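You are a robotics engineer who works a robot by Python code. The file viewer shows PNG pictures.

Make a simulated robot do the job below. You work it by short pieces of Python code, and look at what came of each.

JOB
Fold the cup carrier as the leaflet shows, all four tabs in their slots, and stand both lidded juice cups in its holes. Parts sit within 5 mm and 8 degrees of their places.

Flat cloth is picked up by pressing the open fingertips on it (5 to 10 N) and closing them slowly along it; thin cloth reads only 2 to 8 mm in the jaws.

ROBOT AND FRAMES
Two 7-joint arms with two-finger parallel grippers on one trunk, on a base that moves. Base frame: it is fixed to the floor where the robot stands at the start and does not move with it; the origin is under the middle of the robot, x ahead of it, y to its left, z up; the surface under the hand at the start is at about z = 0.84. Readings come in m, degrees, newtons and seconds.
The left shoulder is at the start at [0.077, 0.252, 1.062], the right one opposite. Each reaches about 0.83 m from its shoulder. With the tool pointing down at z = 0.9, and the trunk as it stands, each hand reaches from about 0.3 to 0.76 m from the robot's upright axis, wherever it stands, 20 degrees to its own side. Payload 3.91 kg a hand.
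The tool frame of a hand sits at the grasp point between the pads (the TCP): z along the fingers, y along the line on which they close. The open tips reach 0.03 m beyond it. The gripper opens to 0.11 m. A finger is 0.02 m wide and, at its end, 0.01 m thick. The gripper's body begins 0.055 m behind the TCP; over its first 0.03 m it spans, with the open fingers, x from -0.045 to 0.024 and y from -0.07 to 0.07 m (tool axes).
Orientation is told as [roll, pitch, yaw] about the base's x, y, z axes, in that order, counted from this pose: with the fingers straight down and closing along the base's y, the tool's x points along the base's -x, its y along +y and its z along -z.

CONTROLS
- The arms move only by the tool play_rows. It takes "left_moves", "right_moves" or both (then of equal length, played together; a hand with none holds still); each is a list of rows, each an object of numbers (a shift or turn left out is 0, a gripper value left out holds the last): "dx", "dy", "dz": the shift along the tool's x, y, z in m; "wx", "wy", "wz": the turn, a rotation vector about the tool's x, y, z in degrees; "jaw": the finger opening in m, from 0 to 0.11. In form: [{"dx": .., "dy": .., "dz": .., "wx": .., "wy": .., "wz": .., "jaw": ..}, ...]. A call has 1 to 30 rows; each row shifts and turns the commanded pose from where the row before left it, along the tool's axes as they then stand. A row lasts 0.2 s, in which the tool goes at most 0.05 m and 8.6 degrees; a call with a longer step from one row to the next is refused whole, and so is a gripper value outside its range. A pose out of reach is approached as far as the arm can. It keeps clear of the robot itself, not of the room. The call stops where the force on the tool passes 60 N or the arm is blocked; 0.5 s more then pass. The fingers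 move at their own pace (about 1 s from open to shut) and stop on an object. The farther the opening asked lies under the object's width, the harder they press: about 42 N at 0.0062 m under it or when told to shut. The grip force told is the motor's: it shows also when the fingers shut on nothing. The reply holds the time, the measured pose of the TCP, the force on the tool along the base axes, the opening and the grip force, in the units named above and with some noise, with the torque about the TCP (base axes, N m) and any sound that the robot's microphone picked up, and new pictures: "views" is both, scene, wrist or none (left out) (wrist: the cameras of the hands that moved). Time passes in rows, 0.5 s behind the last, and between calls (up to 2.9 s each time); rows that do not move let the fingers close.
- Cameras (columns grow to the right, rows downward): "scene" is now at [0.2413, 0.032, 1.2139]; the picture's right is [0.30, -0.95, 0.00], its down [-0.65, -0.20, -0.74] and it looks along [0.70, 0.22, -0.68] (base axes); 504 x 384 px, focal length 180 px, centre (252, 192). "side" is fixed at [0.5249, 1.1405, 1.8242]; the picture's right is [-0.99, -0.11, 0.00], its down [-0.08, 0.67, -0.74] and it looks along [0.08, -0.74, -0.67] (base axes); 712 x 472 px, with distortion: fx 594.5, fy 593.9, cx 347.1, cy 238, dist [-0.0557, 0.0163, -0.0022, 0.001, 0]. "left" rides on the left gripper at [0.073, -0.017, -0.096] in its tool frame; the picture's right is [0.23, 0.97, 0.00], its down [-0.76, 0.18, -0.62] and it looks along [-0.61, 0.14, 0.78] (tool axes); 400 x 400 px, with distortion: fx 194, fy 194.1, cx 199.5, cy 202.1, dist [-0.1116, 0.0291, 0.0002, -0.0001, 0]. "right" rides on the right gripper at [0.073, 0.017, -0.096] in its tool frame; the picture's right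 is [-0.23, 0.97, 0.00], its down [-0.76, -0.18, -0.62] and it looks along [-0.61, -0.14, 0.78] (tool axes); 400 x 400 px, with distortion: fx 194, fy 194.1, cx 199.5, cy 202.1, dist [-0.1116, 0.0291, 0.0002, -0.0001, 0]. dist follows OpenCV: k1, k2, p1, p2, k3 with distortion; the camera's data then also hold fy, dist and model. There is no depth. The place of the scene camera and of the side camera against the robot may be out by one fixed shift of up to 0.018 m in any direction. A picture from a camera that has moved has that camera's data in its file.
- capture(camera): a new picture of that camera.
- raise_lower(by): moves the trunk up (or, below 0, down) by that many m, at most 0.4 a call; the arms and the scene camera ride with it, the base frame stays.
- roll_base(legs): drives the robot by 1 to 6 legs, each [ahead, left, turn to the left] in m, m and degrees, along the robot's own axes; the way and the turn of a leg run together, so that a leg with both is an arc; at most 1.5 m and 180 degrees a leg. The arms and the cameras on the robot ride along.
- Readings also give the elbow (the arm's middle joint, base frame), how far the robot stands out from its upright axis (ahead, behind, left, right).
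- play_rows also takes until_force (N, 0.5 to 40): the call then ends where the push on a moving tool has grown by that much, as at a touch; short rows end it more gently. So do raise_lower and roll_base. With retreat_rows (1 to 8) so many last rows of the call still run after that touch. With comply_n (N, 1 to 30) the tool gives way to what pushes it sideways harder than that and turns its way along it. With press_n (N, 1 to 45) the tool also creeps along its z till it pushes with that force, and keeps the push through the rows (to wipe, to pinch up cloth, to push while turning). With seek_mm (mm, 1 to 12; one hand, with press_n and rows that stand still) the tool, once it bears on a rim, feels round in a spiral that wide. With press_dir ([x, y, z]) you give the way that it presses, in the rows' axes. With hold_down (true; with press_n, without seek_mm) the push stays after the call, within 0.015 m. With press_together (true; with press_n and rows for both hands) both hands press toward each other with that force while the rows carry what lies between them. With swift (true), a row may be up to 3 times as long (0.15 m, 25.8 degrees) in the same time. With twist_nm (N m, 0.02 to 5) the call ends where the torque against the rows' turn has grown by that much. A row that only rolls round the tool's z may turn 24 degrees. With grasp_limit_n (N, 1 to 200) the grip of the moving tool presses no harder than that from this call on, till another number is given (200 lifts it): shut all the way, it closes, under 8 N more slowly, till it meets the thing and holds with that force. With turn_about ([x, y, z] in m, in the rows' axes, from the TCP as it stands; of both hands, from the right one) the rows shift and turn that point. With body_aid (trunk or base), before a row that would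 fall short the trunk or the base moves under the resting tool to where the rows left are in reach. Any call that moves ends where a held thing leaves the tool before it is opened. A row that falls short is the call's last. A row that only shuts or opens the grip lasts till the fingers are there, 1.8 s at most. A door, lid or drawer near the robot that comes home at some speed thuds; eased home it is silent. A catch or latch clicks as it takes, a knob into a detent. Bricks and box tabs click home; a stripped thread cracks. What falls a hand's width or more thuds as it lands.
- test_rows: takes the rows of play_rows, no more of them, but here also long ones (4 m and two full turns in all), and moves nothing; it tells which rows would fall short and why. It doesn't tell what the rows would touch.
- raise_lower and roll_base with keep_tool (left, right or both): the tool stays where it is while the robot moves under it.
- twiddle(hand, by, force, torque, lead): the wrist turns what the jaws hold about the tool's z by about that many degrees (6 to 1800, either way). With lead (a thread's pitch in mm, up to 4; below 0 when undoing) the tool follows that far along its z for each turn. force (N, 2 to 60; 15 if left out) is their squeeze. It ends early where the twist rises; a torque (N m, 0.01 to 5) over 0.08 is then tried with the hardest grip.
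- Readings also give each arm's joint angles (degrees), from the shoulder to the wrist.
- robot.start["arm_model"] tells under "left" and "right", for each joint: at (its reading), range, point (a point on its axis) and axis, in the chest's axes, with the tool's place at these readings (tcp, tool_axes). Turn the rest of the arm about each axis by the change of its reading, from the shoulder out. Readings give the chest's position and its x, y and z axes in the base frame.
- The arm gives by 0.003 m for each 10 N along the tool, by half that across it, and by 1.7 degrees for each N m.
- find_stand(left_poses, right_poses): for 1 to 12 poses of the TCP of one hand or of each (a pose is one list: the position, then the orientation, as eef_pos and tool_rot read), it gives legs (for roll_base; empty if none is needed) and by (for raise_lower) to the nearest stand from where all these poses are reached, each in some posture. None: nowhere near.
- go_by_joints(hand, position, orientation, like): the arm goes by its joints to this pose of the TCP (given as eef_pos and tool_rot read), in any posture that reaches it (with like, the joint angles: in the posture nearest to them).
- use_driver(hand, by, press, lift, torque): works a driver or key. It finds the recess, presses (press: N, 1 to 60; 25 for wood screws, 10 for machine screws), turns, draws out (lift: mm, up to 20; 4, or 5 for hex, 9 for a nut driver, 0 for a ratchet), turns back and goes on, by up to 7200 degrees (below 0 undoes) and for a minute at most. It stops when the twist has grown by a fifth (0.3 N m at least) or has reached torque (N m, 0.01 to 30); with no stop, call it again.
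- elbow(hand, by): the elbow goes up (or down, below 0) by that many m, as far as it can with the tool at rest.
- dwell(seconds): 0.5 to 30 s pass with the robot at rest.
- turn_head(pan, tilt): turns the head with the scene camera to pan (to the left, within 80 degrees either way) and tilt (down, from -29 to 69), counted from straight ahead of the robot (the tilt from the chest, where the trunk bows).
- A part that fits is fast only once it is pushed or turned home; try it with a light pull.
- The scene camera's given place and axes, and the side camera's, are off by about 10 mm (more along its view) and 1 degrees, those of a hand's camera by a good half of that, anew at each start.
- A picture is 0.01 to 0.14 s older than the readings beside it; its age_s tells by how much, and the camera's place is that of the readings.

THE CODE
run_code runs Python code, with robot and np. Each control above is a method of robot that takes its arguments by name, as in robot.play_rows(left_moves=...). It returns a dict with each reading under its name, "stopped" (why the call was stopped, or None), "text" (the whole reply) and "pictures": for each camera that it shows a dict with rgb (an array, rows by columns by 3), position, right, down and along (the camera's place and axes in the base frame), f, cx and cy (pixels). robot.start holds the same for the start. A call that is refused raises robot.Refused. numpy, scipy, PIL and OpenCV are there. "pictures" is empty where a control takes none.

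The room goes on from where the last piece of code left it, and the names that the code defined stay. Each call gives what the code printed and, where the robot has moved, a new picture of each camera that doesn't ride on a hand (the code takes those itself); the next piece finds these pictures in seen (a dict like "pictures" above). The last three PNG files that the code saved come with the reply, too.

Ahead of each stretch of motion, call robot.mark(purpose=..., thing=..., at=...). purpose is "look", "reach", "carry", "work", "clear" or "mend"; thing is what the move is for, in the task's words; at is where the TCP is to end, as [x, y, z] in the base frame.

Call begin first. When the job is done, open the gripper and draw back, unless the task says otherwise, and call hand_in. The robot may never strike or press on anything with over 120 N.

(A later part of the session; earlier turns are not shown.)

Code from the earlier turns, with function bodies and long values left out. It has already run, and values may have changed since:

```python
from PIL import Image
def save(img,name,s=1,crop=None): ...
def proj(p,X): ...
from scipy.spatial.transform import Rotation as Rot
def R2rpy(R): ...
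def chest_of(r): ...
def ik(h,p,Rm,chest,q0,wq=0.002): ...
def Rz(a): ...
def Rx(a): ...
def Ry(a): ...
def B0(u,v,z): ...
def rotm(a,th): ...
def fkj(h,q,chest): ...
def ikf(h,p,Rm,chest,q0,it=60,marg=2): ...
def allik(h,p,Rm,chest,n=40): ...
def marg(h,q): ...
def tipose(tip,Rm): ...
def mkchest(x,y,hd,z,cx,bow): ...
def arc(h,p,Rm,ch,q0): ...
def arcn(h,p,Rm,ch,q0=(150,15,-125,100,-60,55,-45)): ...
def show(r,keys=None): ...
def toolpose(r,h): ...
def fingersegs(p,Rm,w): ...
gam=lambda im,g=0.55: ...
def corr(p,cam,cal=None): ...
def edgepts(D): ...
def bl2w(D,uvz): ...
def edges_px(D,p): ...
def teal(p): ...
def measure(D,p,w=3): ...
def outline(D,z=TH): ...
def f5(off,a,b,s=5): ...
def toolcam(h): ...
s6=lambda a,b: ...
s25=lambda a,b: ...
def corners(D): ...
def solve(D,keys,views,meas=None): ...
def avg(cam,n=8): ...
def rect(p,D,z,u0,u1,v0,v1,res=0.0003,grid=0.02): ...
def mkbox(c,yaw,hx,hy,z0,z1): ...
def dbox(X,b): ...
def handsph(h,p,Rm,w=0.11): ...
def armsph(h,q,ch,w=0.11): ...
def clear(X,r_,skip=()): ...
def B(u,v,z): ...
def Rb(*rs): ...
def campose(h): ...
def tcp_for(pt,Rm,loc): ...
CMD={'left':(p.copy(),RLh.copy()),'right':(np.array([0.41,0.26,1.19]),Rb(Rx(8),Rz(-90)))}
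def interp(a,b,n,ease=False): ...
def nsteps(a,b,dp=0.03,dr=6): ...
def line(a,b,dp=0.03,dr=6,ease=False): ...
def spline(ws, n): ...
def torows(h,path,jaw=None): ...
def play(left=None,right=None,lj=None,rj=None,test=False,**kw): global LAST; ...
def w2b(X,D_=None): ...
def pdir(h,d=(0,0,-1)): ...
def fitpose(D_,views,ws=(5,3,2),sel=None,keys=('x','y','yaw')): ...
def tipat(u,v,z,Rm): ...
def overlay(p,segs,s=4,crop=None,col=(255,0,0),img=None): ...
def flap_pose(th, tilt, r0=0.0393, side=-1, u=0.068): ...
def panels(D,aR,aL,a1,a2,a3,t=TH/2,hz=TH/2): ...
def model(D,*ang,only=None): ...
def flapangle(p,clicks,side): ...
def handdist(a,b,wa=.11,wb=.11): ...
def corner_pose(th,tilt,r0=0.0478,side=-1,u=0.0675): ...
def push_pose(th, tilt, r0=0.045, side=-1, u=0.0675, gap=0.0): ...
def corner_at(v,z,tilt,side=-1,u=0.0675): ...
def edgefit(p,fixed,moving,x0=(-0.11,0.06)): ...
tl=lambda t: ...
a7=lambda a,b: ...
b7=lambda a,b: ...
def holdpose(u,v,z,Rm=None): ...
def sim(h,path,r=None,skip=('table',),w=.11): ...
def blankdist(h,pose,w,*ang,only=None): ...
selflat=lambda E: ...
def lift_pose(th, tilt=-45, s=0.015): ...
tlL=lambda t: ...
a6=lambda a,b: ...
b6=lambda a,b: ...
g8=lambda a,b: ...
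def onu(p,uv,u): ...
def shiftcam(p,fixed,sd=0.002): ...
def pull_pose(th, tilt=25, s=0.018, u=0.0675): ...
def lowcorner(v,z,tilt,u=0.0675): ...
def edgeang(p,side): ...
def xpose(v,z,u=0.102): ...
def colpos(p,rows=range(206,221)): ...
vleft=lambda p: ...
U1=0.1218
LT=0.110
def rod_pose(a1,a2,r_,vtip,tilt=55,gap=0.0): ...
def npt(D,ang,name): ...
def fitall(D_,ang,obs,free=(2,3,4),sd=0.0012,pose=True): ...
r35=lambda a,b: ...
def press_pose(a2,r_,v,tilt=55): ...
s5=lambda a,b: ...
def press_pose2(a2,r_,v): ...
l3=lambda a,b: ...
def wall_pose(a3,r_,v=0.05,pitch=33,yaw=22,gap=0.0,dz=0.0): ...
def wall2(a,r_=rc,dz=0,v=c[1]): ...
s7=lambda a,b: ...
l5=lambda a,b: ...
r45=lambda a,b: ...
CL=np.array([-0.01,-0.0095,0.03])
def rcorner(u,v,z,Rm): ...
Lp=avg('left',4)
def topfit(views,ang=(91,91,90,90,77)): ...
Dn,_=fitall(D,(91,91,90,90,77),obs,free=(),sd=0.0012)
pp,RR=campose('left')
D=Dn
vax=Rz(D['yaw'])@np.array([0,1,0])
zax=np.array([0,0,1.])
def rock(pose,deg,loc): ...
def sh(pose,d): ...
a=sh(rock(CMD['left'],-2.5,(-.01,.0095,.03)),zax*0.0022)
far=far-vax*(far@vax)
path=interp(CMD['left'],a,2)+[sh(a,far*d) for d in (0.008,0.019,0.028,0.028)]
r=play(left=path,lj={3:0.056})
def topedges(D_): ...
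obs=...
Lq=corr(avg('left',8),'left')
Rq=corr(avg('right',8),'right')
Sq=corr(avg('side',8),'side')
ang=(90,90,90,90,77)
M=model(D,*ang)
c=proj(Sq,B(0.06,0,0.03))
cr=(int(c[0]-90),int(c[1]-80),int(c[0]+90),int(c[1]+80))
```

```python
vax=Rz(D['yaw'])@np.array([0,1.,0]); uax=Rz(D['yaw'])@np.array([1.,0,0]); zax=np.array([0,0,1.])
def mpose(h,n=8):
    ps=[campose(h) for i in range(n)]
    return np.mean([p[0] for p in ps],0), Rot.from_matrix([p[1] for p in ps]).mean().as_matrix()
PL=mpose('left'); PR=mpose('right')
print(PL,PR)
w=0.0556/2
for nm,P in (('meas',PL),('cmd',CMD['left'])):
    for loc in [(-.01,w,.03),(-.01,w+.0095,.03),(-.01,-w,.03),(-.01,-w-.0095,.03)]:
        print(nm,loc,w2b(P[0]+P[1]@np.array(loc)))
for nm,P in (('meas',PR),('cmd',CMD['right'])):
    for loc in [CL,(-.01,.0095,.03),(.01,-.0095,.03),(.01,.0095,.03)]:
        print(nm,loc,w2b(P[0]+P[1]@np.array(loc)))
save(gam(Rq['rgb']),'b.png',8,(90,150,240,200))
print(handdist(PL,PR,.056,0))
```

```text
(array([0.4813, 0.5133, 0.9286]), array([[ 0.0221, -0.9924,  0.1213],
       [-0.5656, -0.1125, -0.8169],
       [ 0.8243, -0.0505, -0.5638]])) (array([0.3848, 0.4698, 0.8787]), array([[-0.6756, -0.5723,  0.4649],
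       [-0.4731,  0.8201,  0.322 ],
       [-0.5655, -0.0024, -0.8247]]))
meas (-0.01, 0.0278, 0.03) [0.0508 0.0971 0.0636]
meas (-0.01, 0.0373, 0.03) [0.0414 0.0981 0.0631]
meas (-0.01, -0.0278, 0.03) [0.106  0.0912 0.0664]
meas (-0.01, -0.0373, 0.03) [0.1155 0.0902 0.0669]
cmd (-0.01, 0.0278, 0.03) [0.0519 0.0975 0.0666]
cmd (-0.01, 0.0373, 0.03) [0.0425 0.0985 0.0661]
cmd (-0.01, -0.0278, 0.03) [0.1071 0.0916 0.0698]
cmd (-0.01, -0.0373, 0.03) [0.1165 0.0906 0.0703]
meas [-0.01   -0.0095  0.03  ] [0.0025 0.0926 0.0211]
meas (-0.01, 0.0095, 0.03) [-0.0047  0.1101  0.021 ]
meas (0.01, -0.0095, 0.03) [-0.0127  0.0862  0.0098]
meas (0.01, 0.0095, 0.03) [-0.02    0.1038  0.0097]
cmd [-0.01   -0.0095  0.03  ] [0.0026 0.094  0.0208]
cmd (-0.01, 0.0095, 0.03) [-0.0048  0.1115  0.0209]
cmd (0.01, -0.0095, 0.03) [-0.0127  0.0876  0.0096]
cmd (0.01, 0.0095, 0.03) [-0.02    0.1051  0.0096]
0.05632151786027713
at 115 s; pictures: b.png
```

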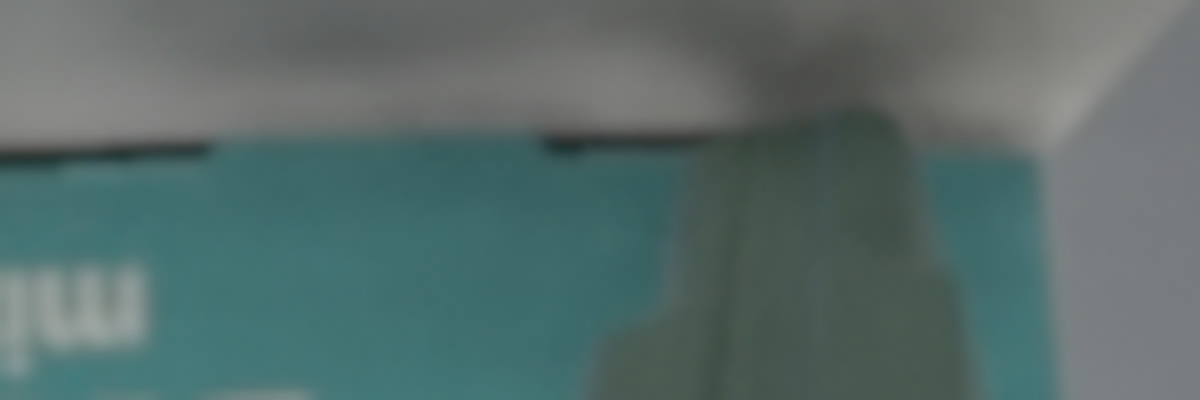

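```python
FF=(-.01,w+.0095,.03); RF=(-.01,-w-.0095,.03)
p0=CMD['left']
path=[rock(p0,a,FF) for a in (1.25,2.5,3.75)]
p1=path[-1]
path+=[rock(p1,a,RF) for a in (1.5,3.0,4.4)]
path+=[path[-1]]
robot.mark(purpose='work',thing='cup carrier top',at=[float(x) for x in path[-1][0]-[0,0,.003]])
r=play(left=path,press_n=14,press_dir=pdir('left'),hold_down=True)
PL=mpose('left')
for loc in [FF,RF]: print(w2b(PL[0]+PL[1]@np.array(loc)))
print(r['right_force'])
Lq=corr(avg('left',6),'left'); Rq=corr(avg('right',6),'right')
M=model(D,90,90,90,90,77,only=('top','front'))
Image.fromarray(overlay(Lq,M,s=4,crop=(100,0,340,260),img=gam(Lq['rgb']))).save('a.png')
save(gam(Rq['rgb']),'b.png',8,(90,150,240,200))
```

```text
left at [0.482  0.5125 0.9279] err mm [-3.7 -2.3 -4. ] rot [ 0.3 -0.8 -0. ] F [0.4, 0.6, 15.1] T [-0.22, -0.52, 0.04] w 0.0564 0.1 elb [0.2294, 0.8489, 1.0814] q [93.6, 64.0, -80.5, 105.3, -50.8, 48.4, -63.5]
  | left_still pressing with: 14
  | left joints allow a turn about the tool's z of: [120.0, -270.0]
[0.0389 0.0972 0.0672]
[0.1129 0.0893 0.0619]
[-3.2, -1.1, 0.9]
at 117 s; pictures: scene, side, a.png, b.png
```

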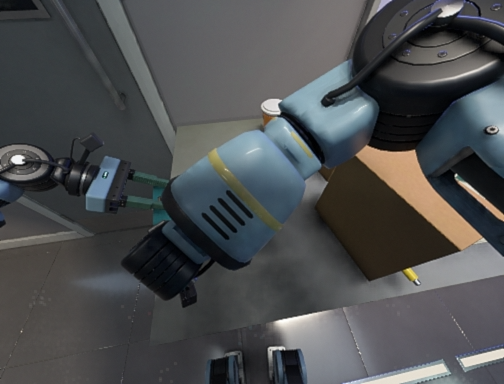

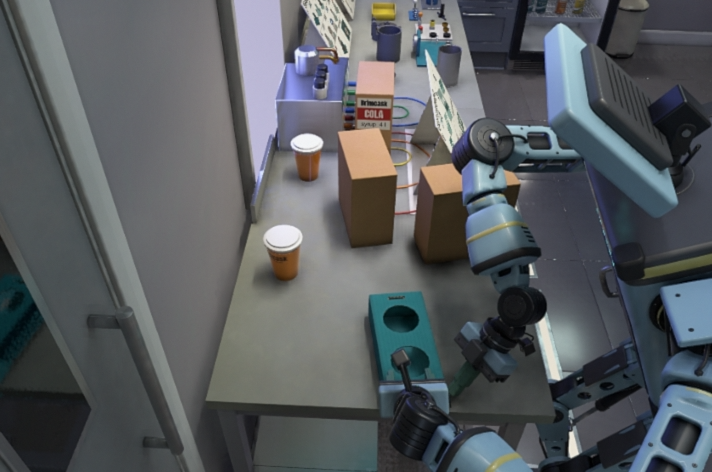

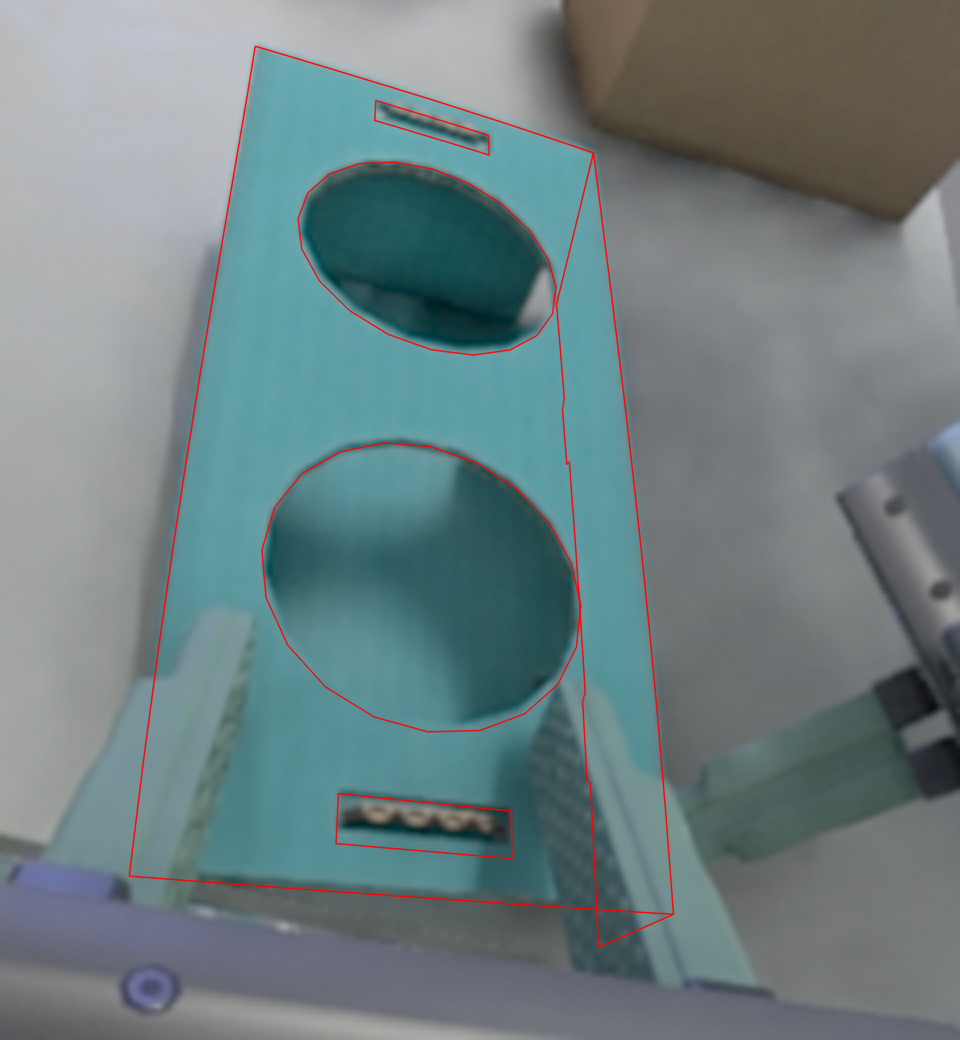

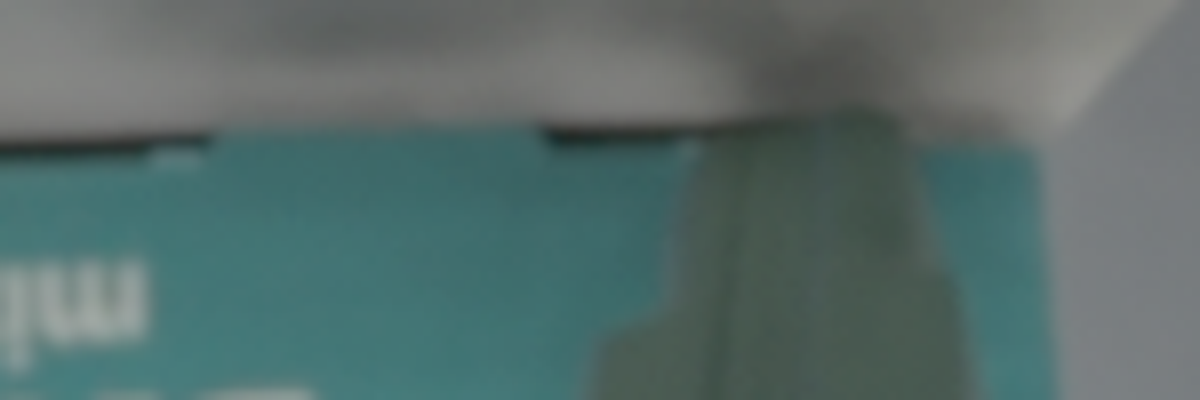

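```python
p0=CMD['right']
path=[sh(p0,zax*d+uax*d*0.15) for d in (.0015,.003,.0045)]
robot.mark(purpose='work',thing='cup carrier front wall',at=[float(x) for x in path[-1][0]])
r=play(right=path)
print(r['left_force'],r['left_torque'])
PR=mpose('right'); print(w2b(PR[0]+PR[1]@np.array(CL)))
Lq=corr(avg('left',6),'left'); Rq=corr(avg('right',6),'right')
M=model(D,90,90,90,90,77,only=('top','front'))
Image.fromarray(overlay(Lq,M,s=4,crop=(100,0,340,260),img=gam(Lq['rgb']))).save('a.png')
save(gam(Rq['rgb']),'b.png',8,(90,150,240,200))
```

```text
right at [0.3853 0.4703 0.8813] err mm [ 0.  -0.8 -1.7] rot [-0.1 -0.3 -0.3] F [-3.1, 0.1, -2.4] T [-0.04, 0.12, 0.01] w 0.0 0.0 elb [0.377, 0.1554, 1.1946] q [127.5, -11.9, -116.6, 106.1, -126.7, 59.1, -79.7]
  | left_still pressing with: 14
  | right joints allow a turn about the tool's z of: [300.0, -10.0]
[2.3, -0.1, 13.8] [-0.16, -0.47, 0.04]
[0.0032 0.0929 0.0238]
at 118 s; pictures: scene, side, a.png, b.png
```

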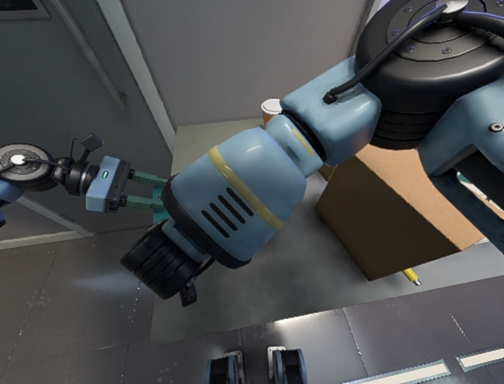

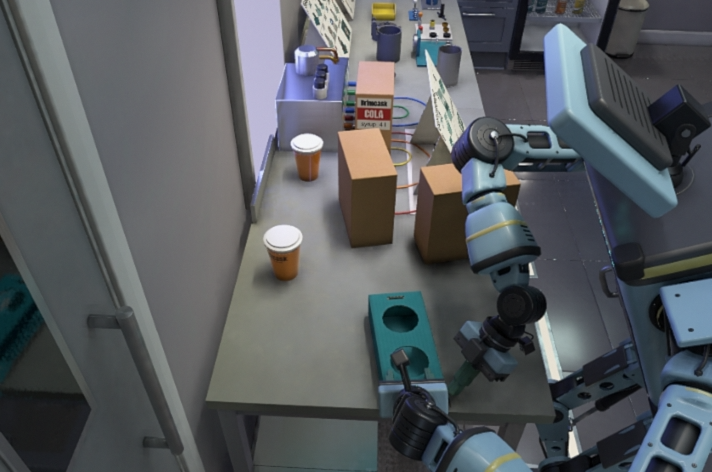

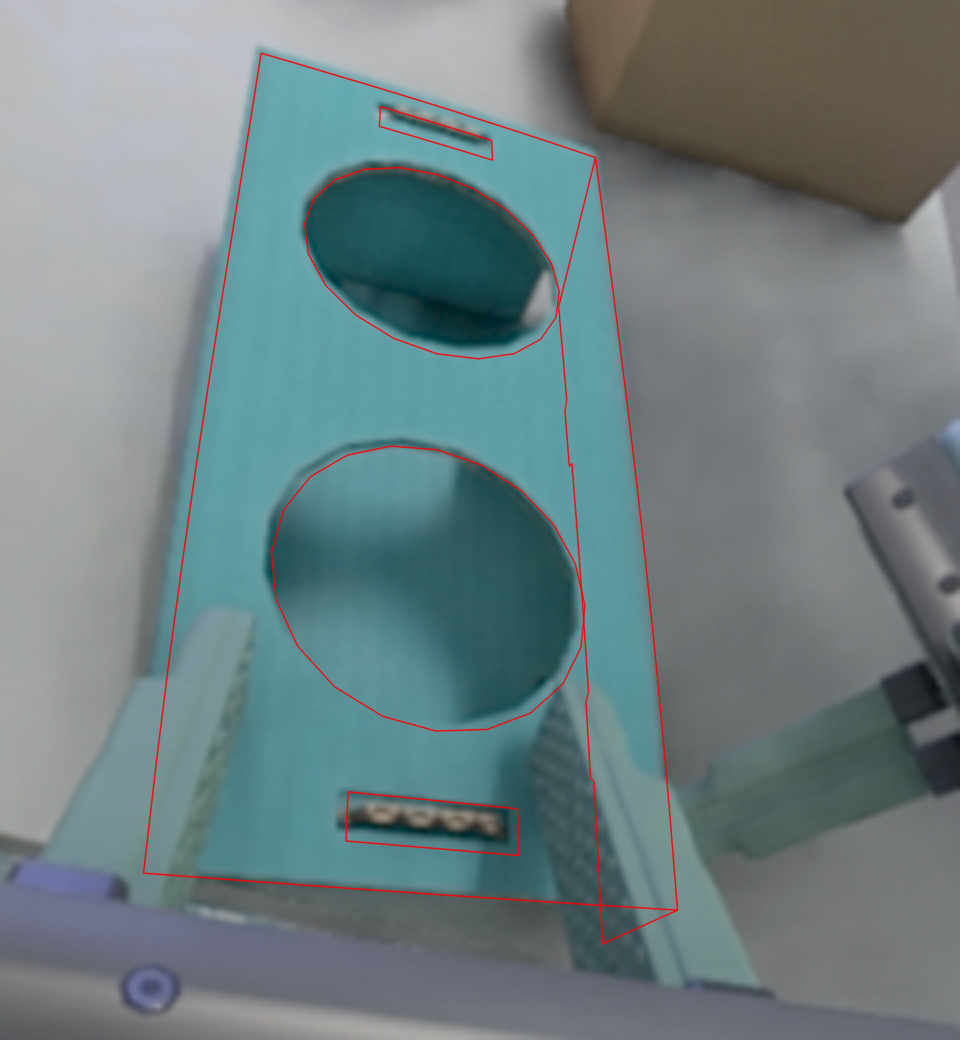

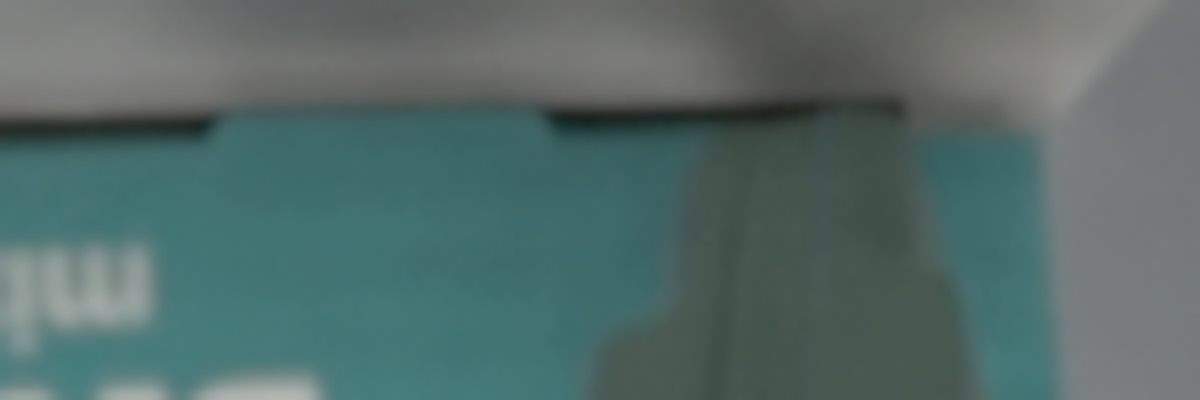

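```python
p0=CMD['right']
path=[sh(p0,zax*dz+uax*du) for du,dz in ((.002,.0003),(.0027,.0018),(.0032,.0034),(.0035,.005))]
r=play(right=path)
print(r['left_force'],r['left_torque'])
PR=mpose('right'); print(w2b(PR[0]+PR[1]@np.array(CL)))
Lq=corr(avg('left',6),'left'); Rq=corr(avg('right',6),'right')
M=model(D,90,90,90,90,77,only=('top','front'))
Image.fromarray(overlay(Lq,M,s=4,crop=(100,0,340,260),img=gam(Lq['rgb']))).save('a.png')
save(gam(Rq['rgb']),'b.png',8,(90,150,240,200))
```

```text
right at [0.3896 0.47   0.8864] err mm [ 0.9 -1.8 -1.6] rot [-0.1 -0.2 -0.5] F [-2.4, -0.3, -1.8] T [0.0, 0.09, 0.02] w 0.0 0.1 elb [0.3783, 0.1528, 1.1986] q [128.2, -11.6, -116.0, 105.9, -125.6, 59.0, -80.6]
  | left_still pressing with: 14
  | right joints allow a turn about the tool's z of: [300.0, -10.0]
[2.3, 0.8, 13.9] [-0.2, -0.52, 0.06]
[0.0073 0.0917 0.0288]
at 119 s; pictures: scene, side, a.png, b.png
```

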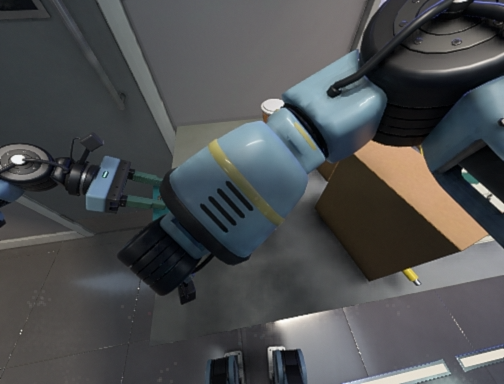

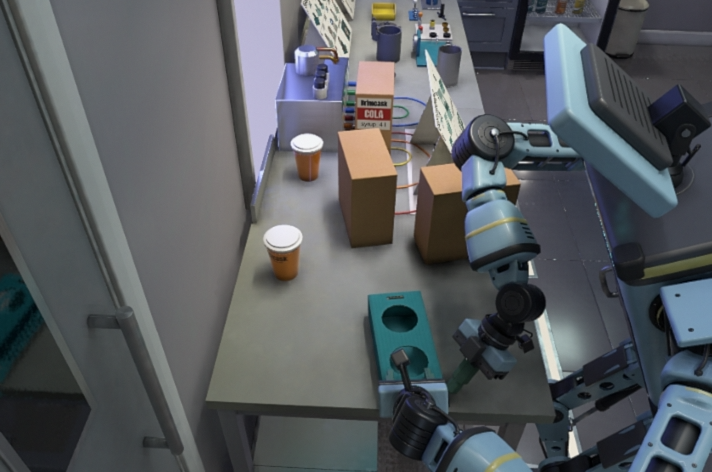

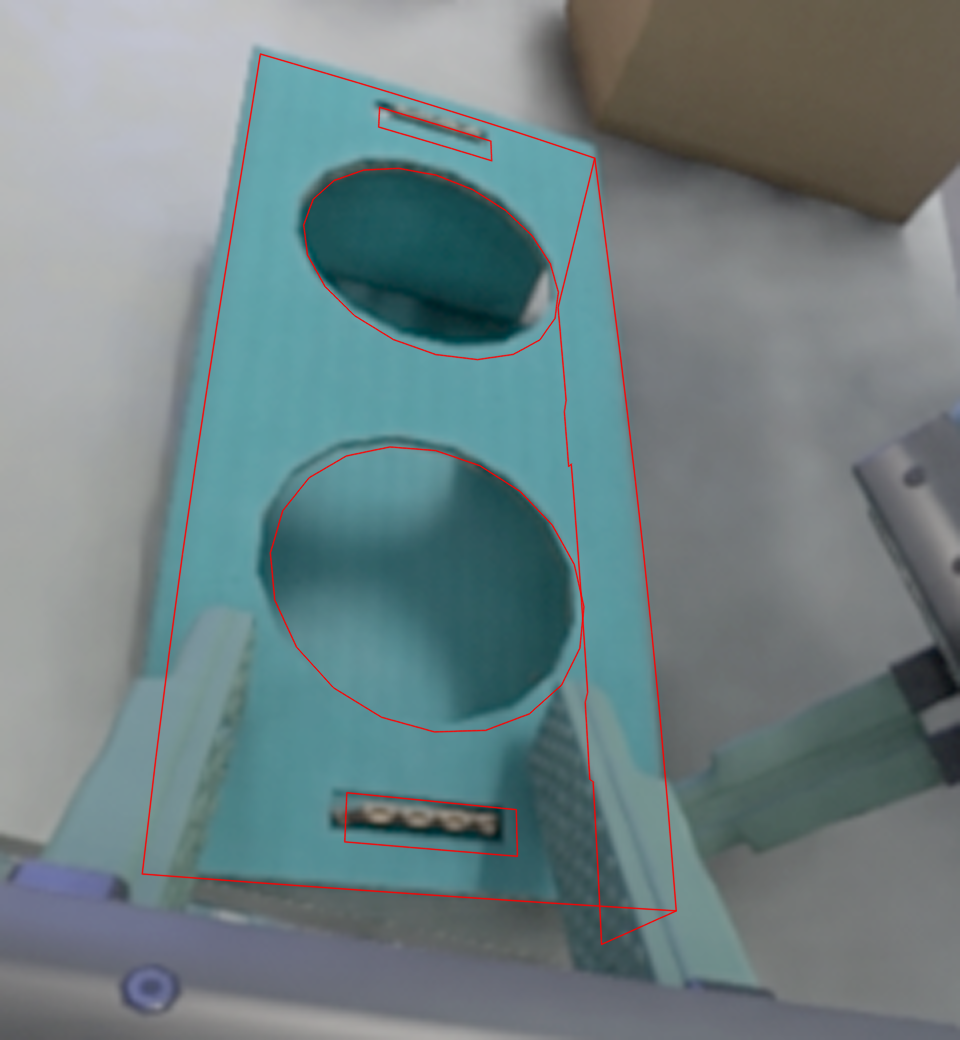

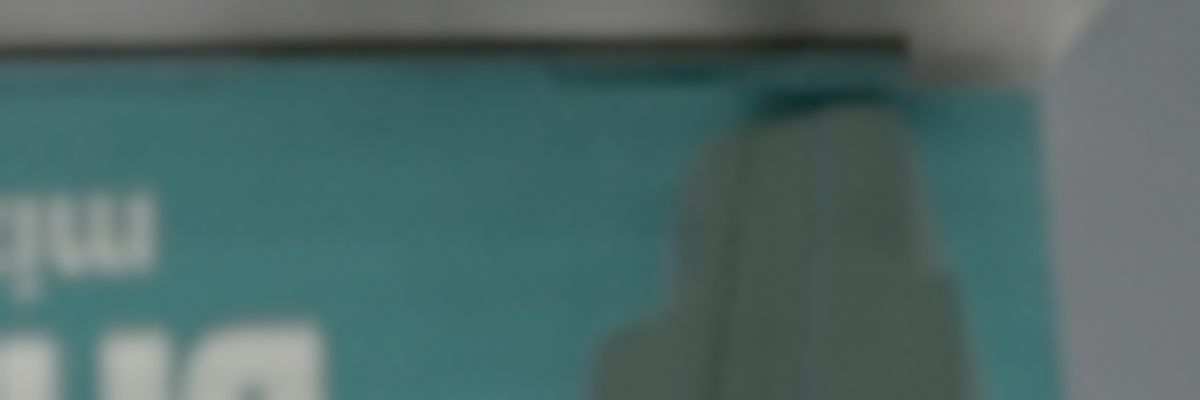

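```python
save(gam(Rq['rgb']),'b.png',5,(0,130,240,280))
Sq=corr(avg('side',8),'side')
save(gam(Sq['rgb']),'c.png',6,cr)
```

```text
at 119 s; pictures: b.png, c.png
```

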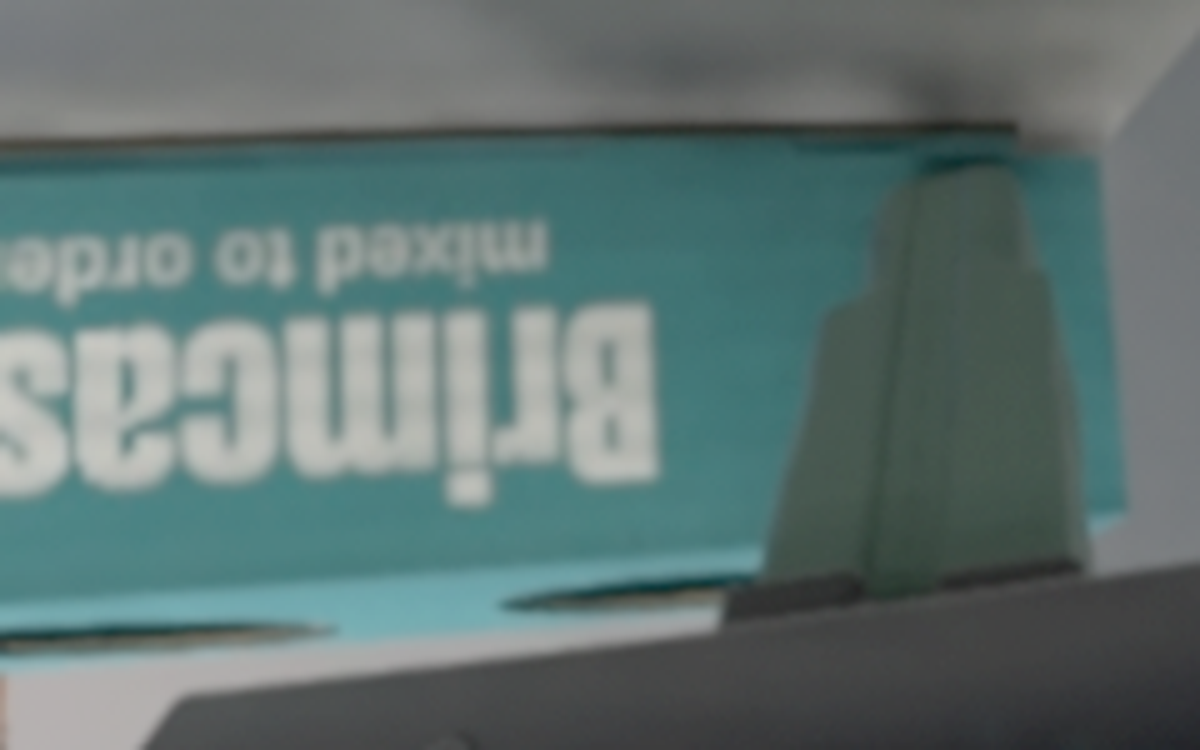

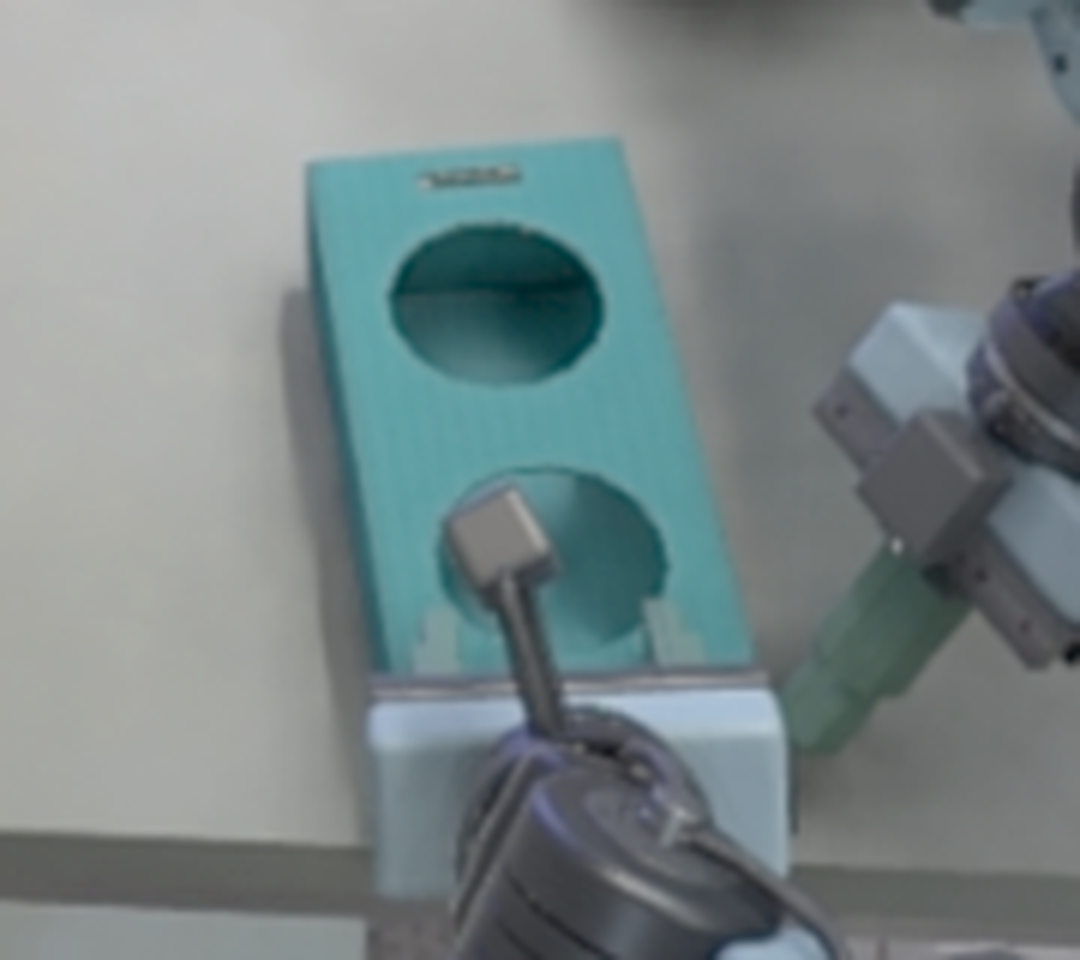

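```python
p0=CMD['right']
path=[sh(p0,zax*dz+uax*du) for du,dz in ((.002,-.0003),(.004,-.0006),(.006,-.001),(.008,-.0015))]
robot.mark(purpose='work',thing='cup carrier front wall',at=[float(x) for x in path[-1][0]])
r=play(right=path,until_force=5)
print(r['left_force'],r['left_torque'])
PR=mpose('right'); print(w2b(PR[0]+PR[1]@np.array(CL)))
Lq=corr(avg('left',6),'left'); Rq=corr(avg('right',6),'right')
M=model(D,90,90,90,90,90,only=('top','front'))
Image.fromarray(overlay(Lq,M,s=4,crop=(100,0,340,260),img=gam(Lq['rgb']))).save('a.png')
save(gam(Rq['rgb']),'b.png',5,(0,130,240,280))
Image.fromarray(overlay(Rq,model(D,90,90,90,90,90,only=('base','front')),s=5,crop=(0,130,240,280),img=gam(Rq['rgb']))).save('c.png')
```

```text
right at [0.3911 0.471  0.8875] err mm [-5.5 -2.6  1. ] rot [-0.2 -0.  -0.3] F [-3.5, 0.3, -0.3] T [-0.06, 0.08, 0.0] w 0.0 0.1 elb [0.3773, 0.152, 1.1968] q [128.1, -11.5, -116.0, 105.3, -125.2, 58.5, -81.4]
  | left_still pressing with: 14
  | right joints allow a turn about the tool's z of: [300.0, -10.0]
  | stopped in row 4 (right hand): the force on the tool changed by as much as was asked; the commanded pose now lies on the row's line, as far along as the tool got
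[2.0, 0.2, 14.3] [-0.23, -0.5, 0.06]
[0.0089 0.0924 0.0299]
at 120 s; pictures: scene, side, a.png, b.png, c.png
```

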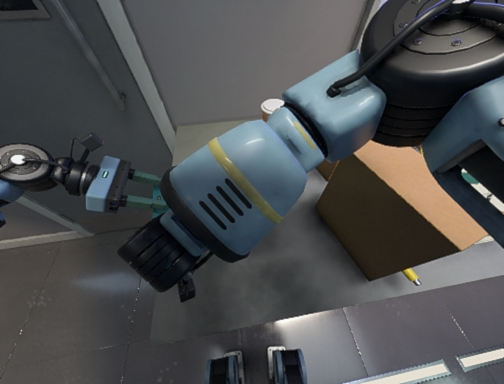

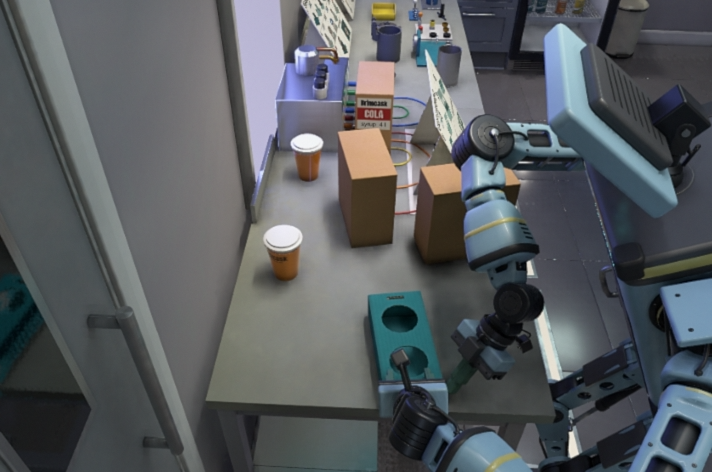

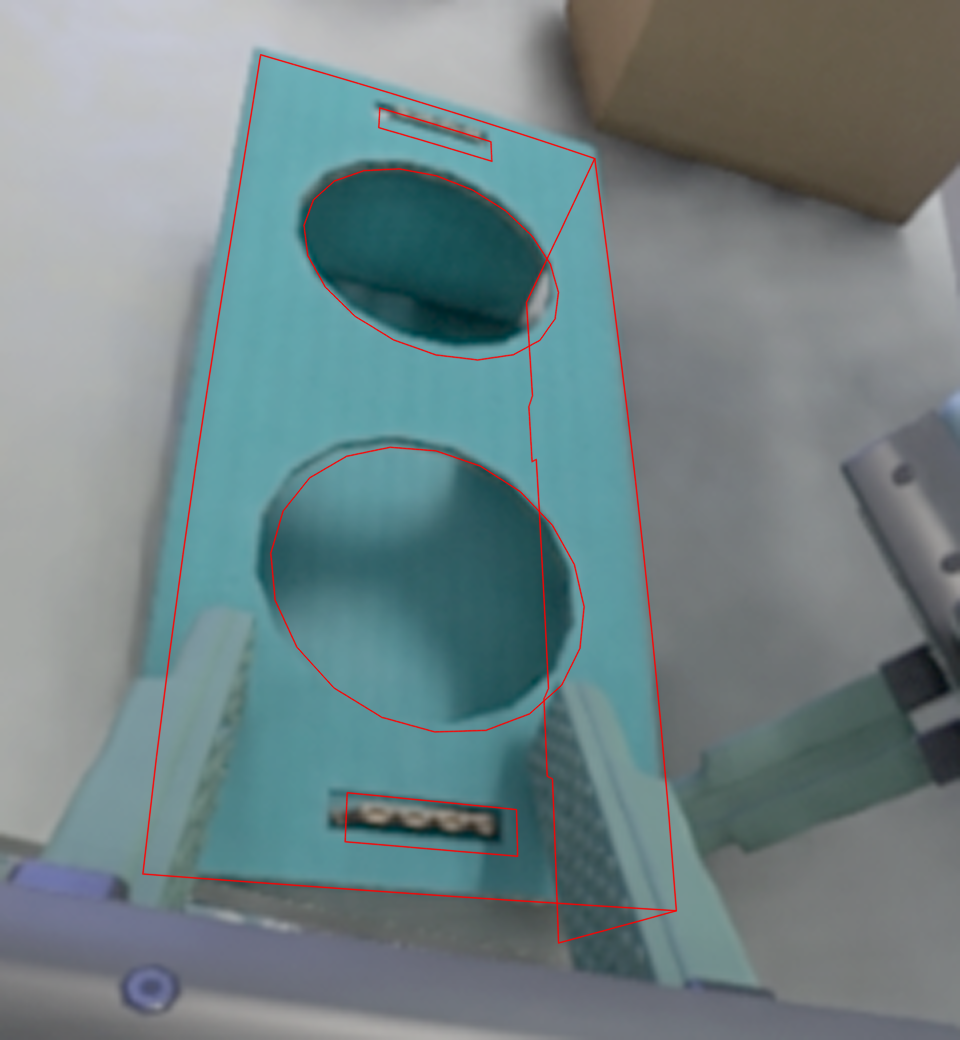

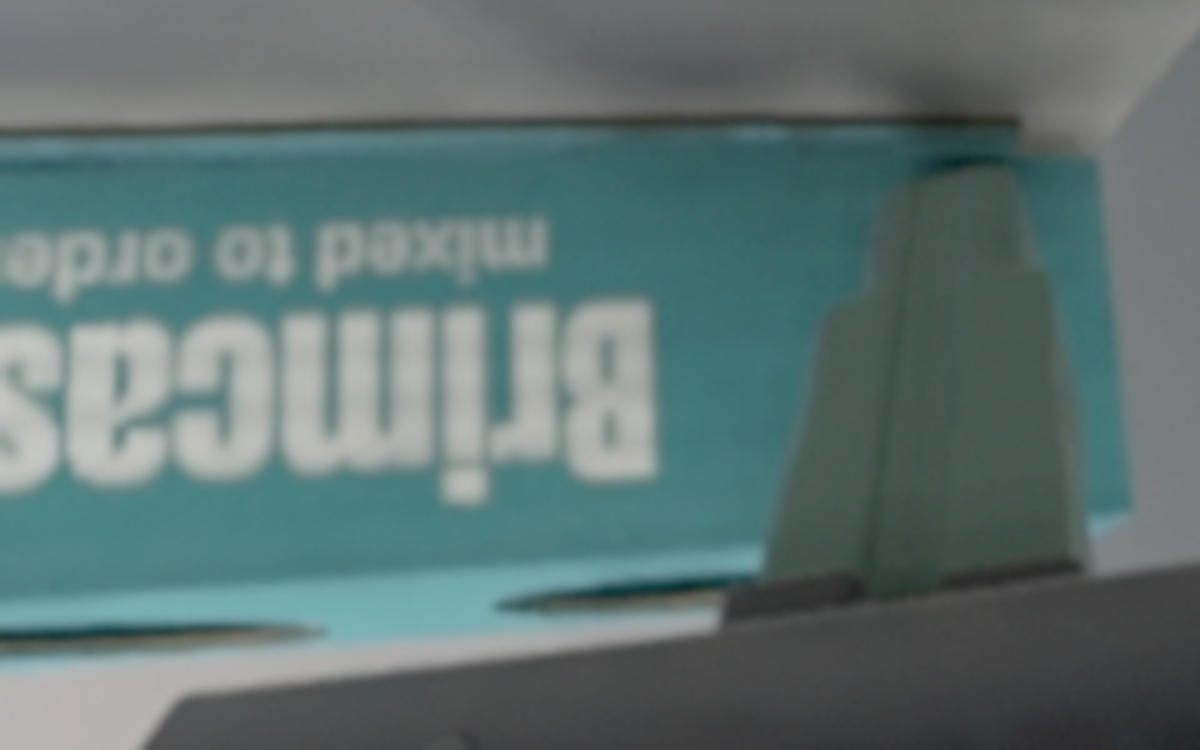

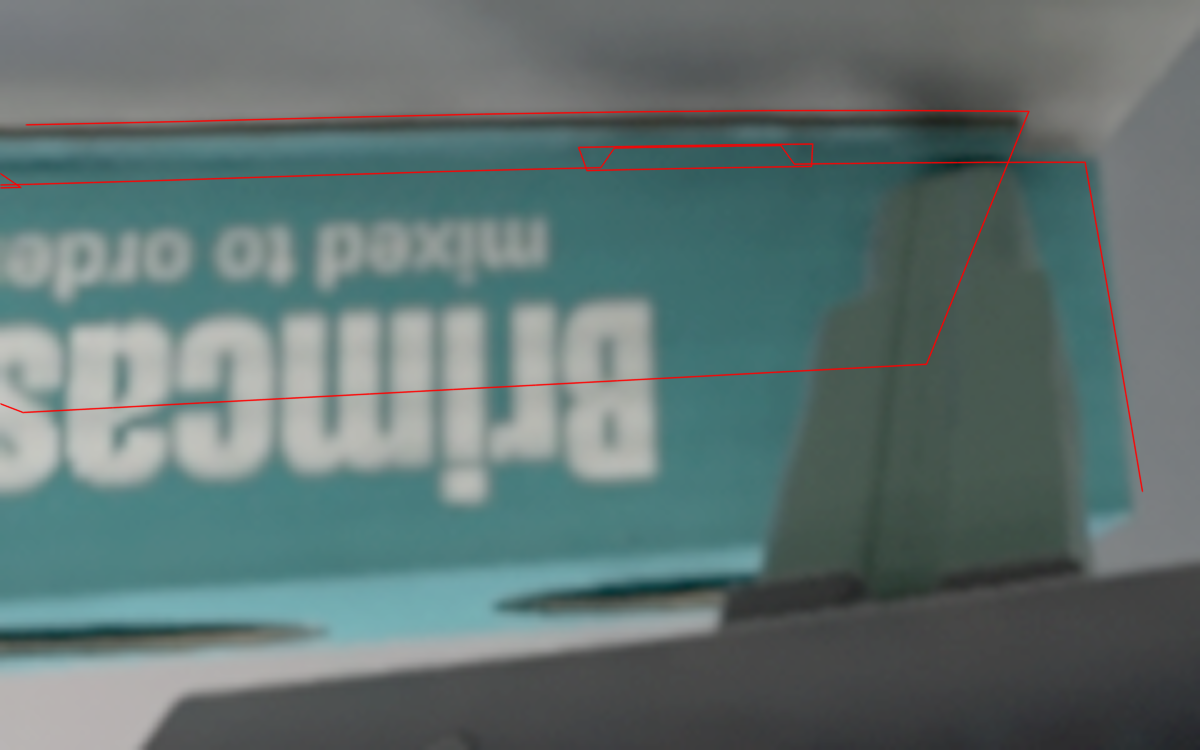

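```python
px=lambda x,y,off,s:np.array([(x+.5)/s-.5+off[0],(y+.5)/s-.5+off[1]])
Sq=corr(avg('side',8),'side')
obsR={('front',10):px(1098,157,(0,130),5),('top',2):px(1133,512,(0,130),5),('base',1):px(1020,122,(0,130),5)}
obsL={('back',1):px(255,48,(100,0),4),('top',1):px(596,148,(100,0),4)}
obsS={('back',1):px(307,163,cr[:2],6),('top',1):px(621,138,cr[:2],6)}
Dn,an=fitall(D,(90,90,88,90,82),[(Rq,obsR),(Lq,obsL),(Sq,obsS)])
pa=panels(Dn,*an); print(np.round(pa['front'][0],4))
Image.fromarray(overlay(Rq,model(Dn,*an,only=('base','front')),s=5,crop=(0,130,240,280),img=gam(Rq['rgb']))).save('c.png')
Image.fromarray(overlay(Lq,model(Dn,*an),s=4,crop=(100,0,340,260),img=gam(Lq['rgb']))).save('a.png')
print(CMD['right'][0],PR[0])
```

```text
{'x': np.float64(0.4308), 'y': np.float64(0.386), 'yaw': np.float64(11.949)} [90.  90.  89.6 89.1 79.9] res [ 0.   0.  -0.1 -0.1  0.2  0.1  0.2  0.2 -0.4 -0.1  0.3 -0.1 -0.2 -0.3]
[[ 0.0122 -0.1243  0.0637]
 [ 0.0008 -0.1243  0.0072]
 [ 0.0008 -0.075   0.0072]
 [ 0.0002 -0.073   0.0037]
 [ 0.0002 -0.047   0.0037]
 [ 0.0008 -0.045   0.0072]
 [ 0.0008  0.045   0.0072]
 [ 0.0002  0.047   0.0037]
 [ 0.0002  0.073   0.0037]
 [ 0.0008  0.075   0.0072]
 [ 0.0008  0.1243  0.0072]
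 [ 0.0122  0.1243  0.0637]]
[0.3911 0.471  0.8875] [0.3911 0.471  0.8875]
at 120 s; pictures: c.png, a.png
```

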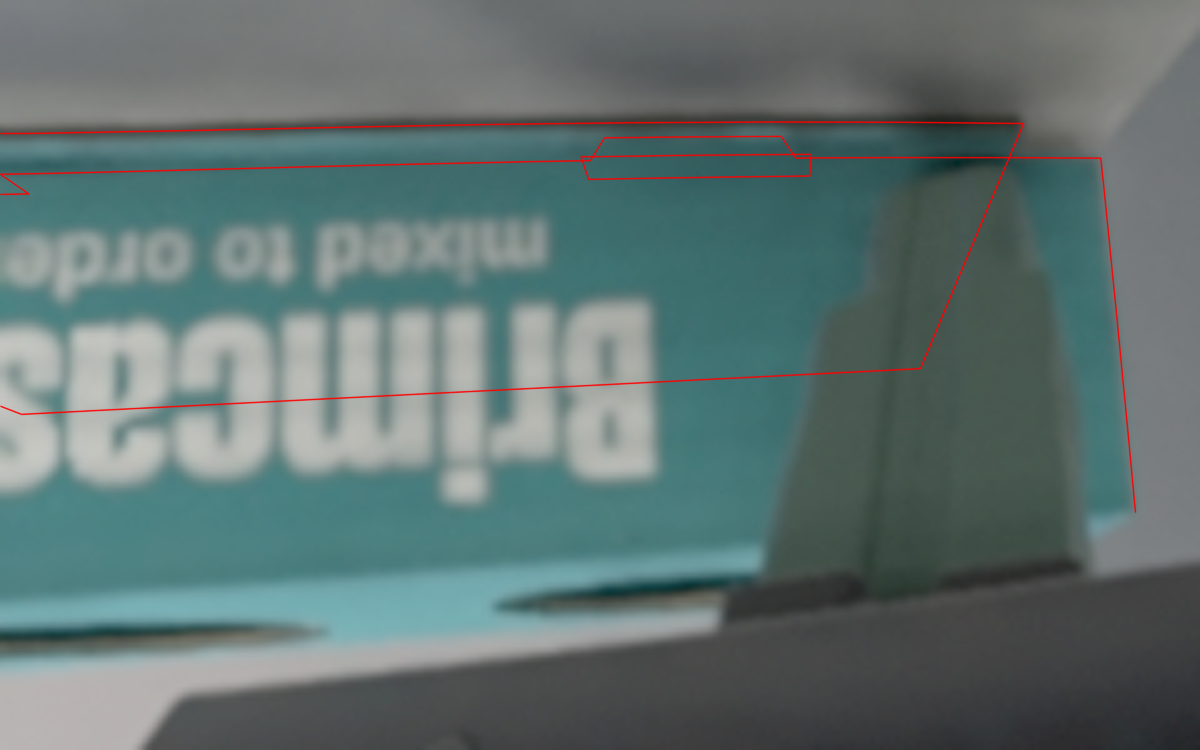

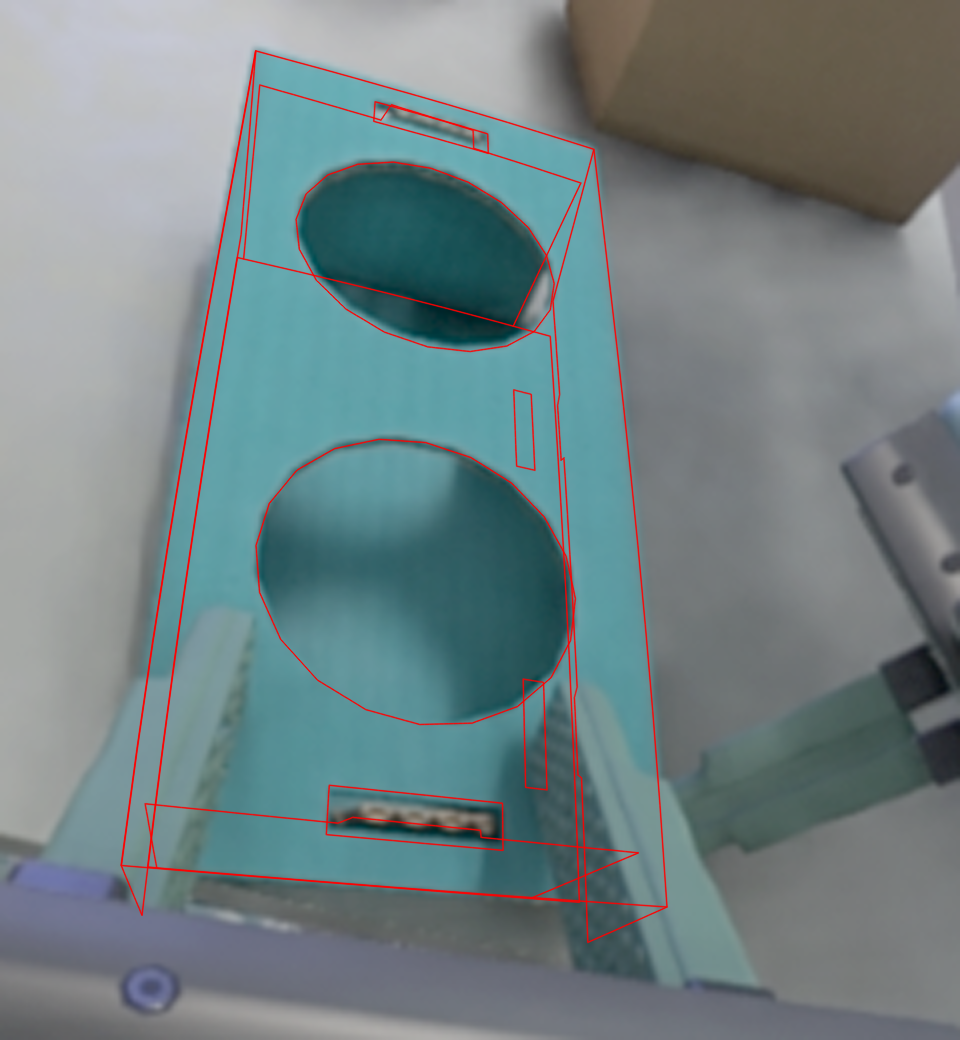

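```python
D.update(x=float(Dn['x']),y=float(Dn['y']),yaw=float(Dn['yaw']))
vax=Rz(D['yaw'])@np.array([0,1.,0]); uax=Rz(D['yaw'])@np.array([1.,0,0])
p0=CMD['right']
path=[sh(p0,zax*dz+uax*du) for du,dz in ((.0015,.0008),(.003,.0015),(.0045,.002),(.006,.0024),(.0075,.0026),(.009,.0026))]
r=play(right=path,until_force=11)
print(r['left_force'],r['left_torque'])
PR=mpose('right'); print(w2b(PR[0]+PR[1]@np.array(CL)))
Lq=corr(avg('left',6),'left'); Rq=corr(avg('right',6),'right')
M=model(D,90,90,90,90,90,only=('top','front'))
Image.fromarray(overlay(Lq,M,s=4,crop=(100,0,340,260),img=gam(Lq['rgb']))).save('a.png')
save(gam(Rq['rgb']),'b.png',5,(0,120,240,270))
Image.fromarray(overlay(Rq,model(D,90,90,90,90,90,only=('base','front')),s=5,crop=(0,120,240,270),img=gam(Rq['rgb']))).save('c.png')
```

```text
right at [0.4006 0.4738 0.8902] err mm [0.7 0.9 0.1] rot [ 0.4 -0.1  0.1] F [-5.0, -0.5, -2.0] T [-0.07, 0.18, -0.01] w 0.0 0.0 elb [0.3791, 0.151, 1.1957] q [128.2, -11.2, -115.9, 104.1, -124.9, 57.6, -82.7]
  | left_still pressing with: 14
  | right joints allow a turn about the tool's z of: [300.0, -10.0]
[1.5, 0.3, 14.5] [-0.25, -0.44, 0.0]
[0.0155 0.0934 0.0327]
at 122 s; pictures: scene, side, a.png, b.png, c.png
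```

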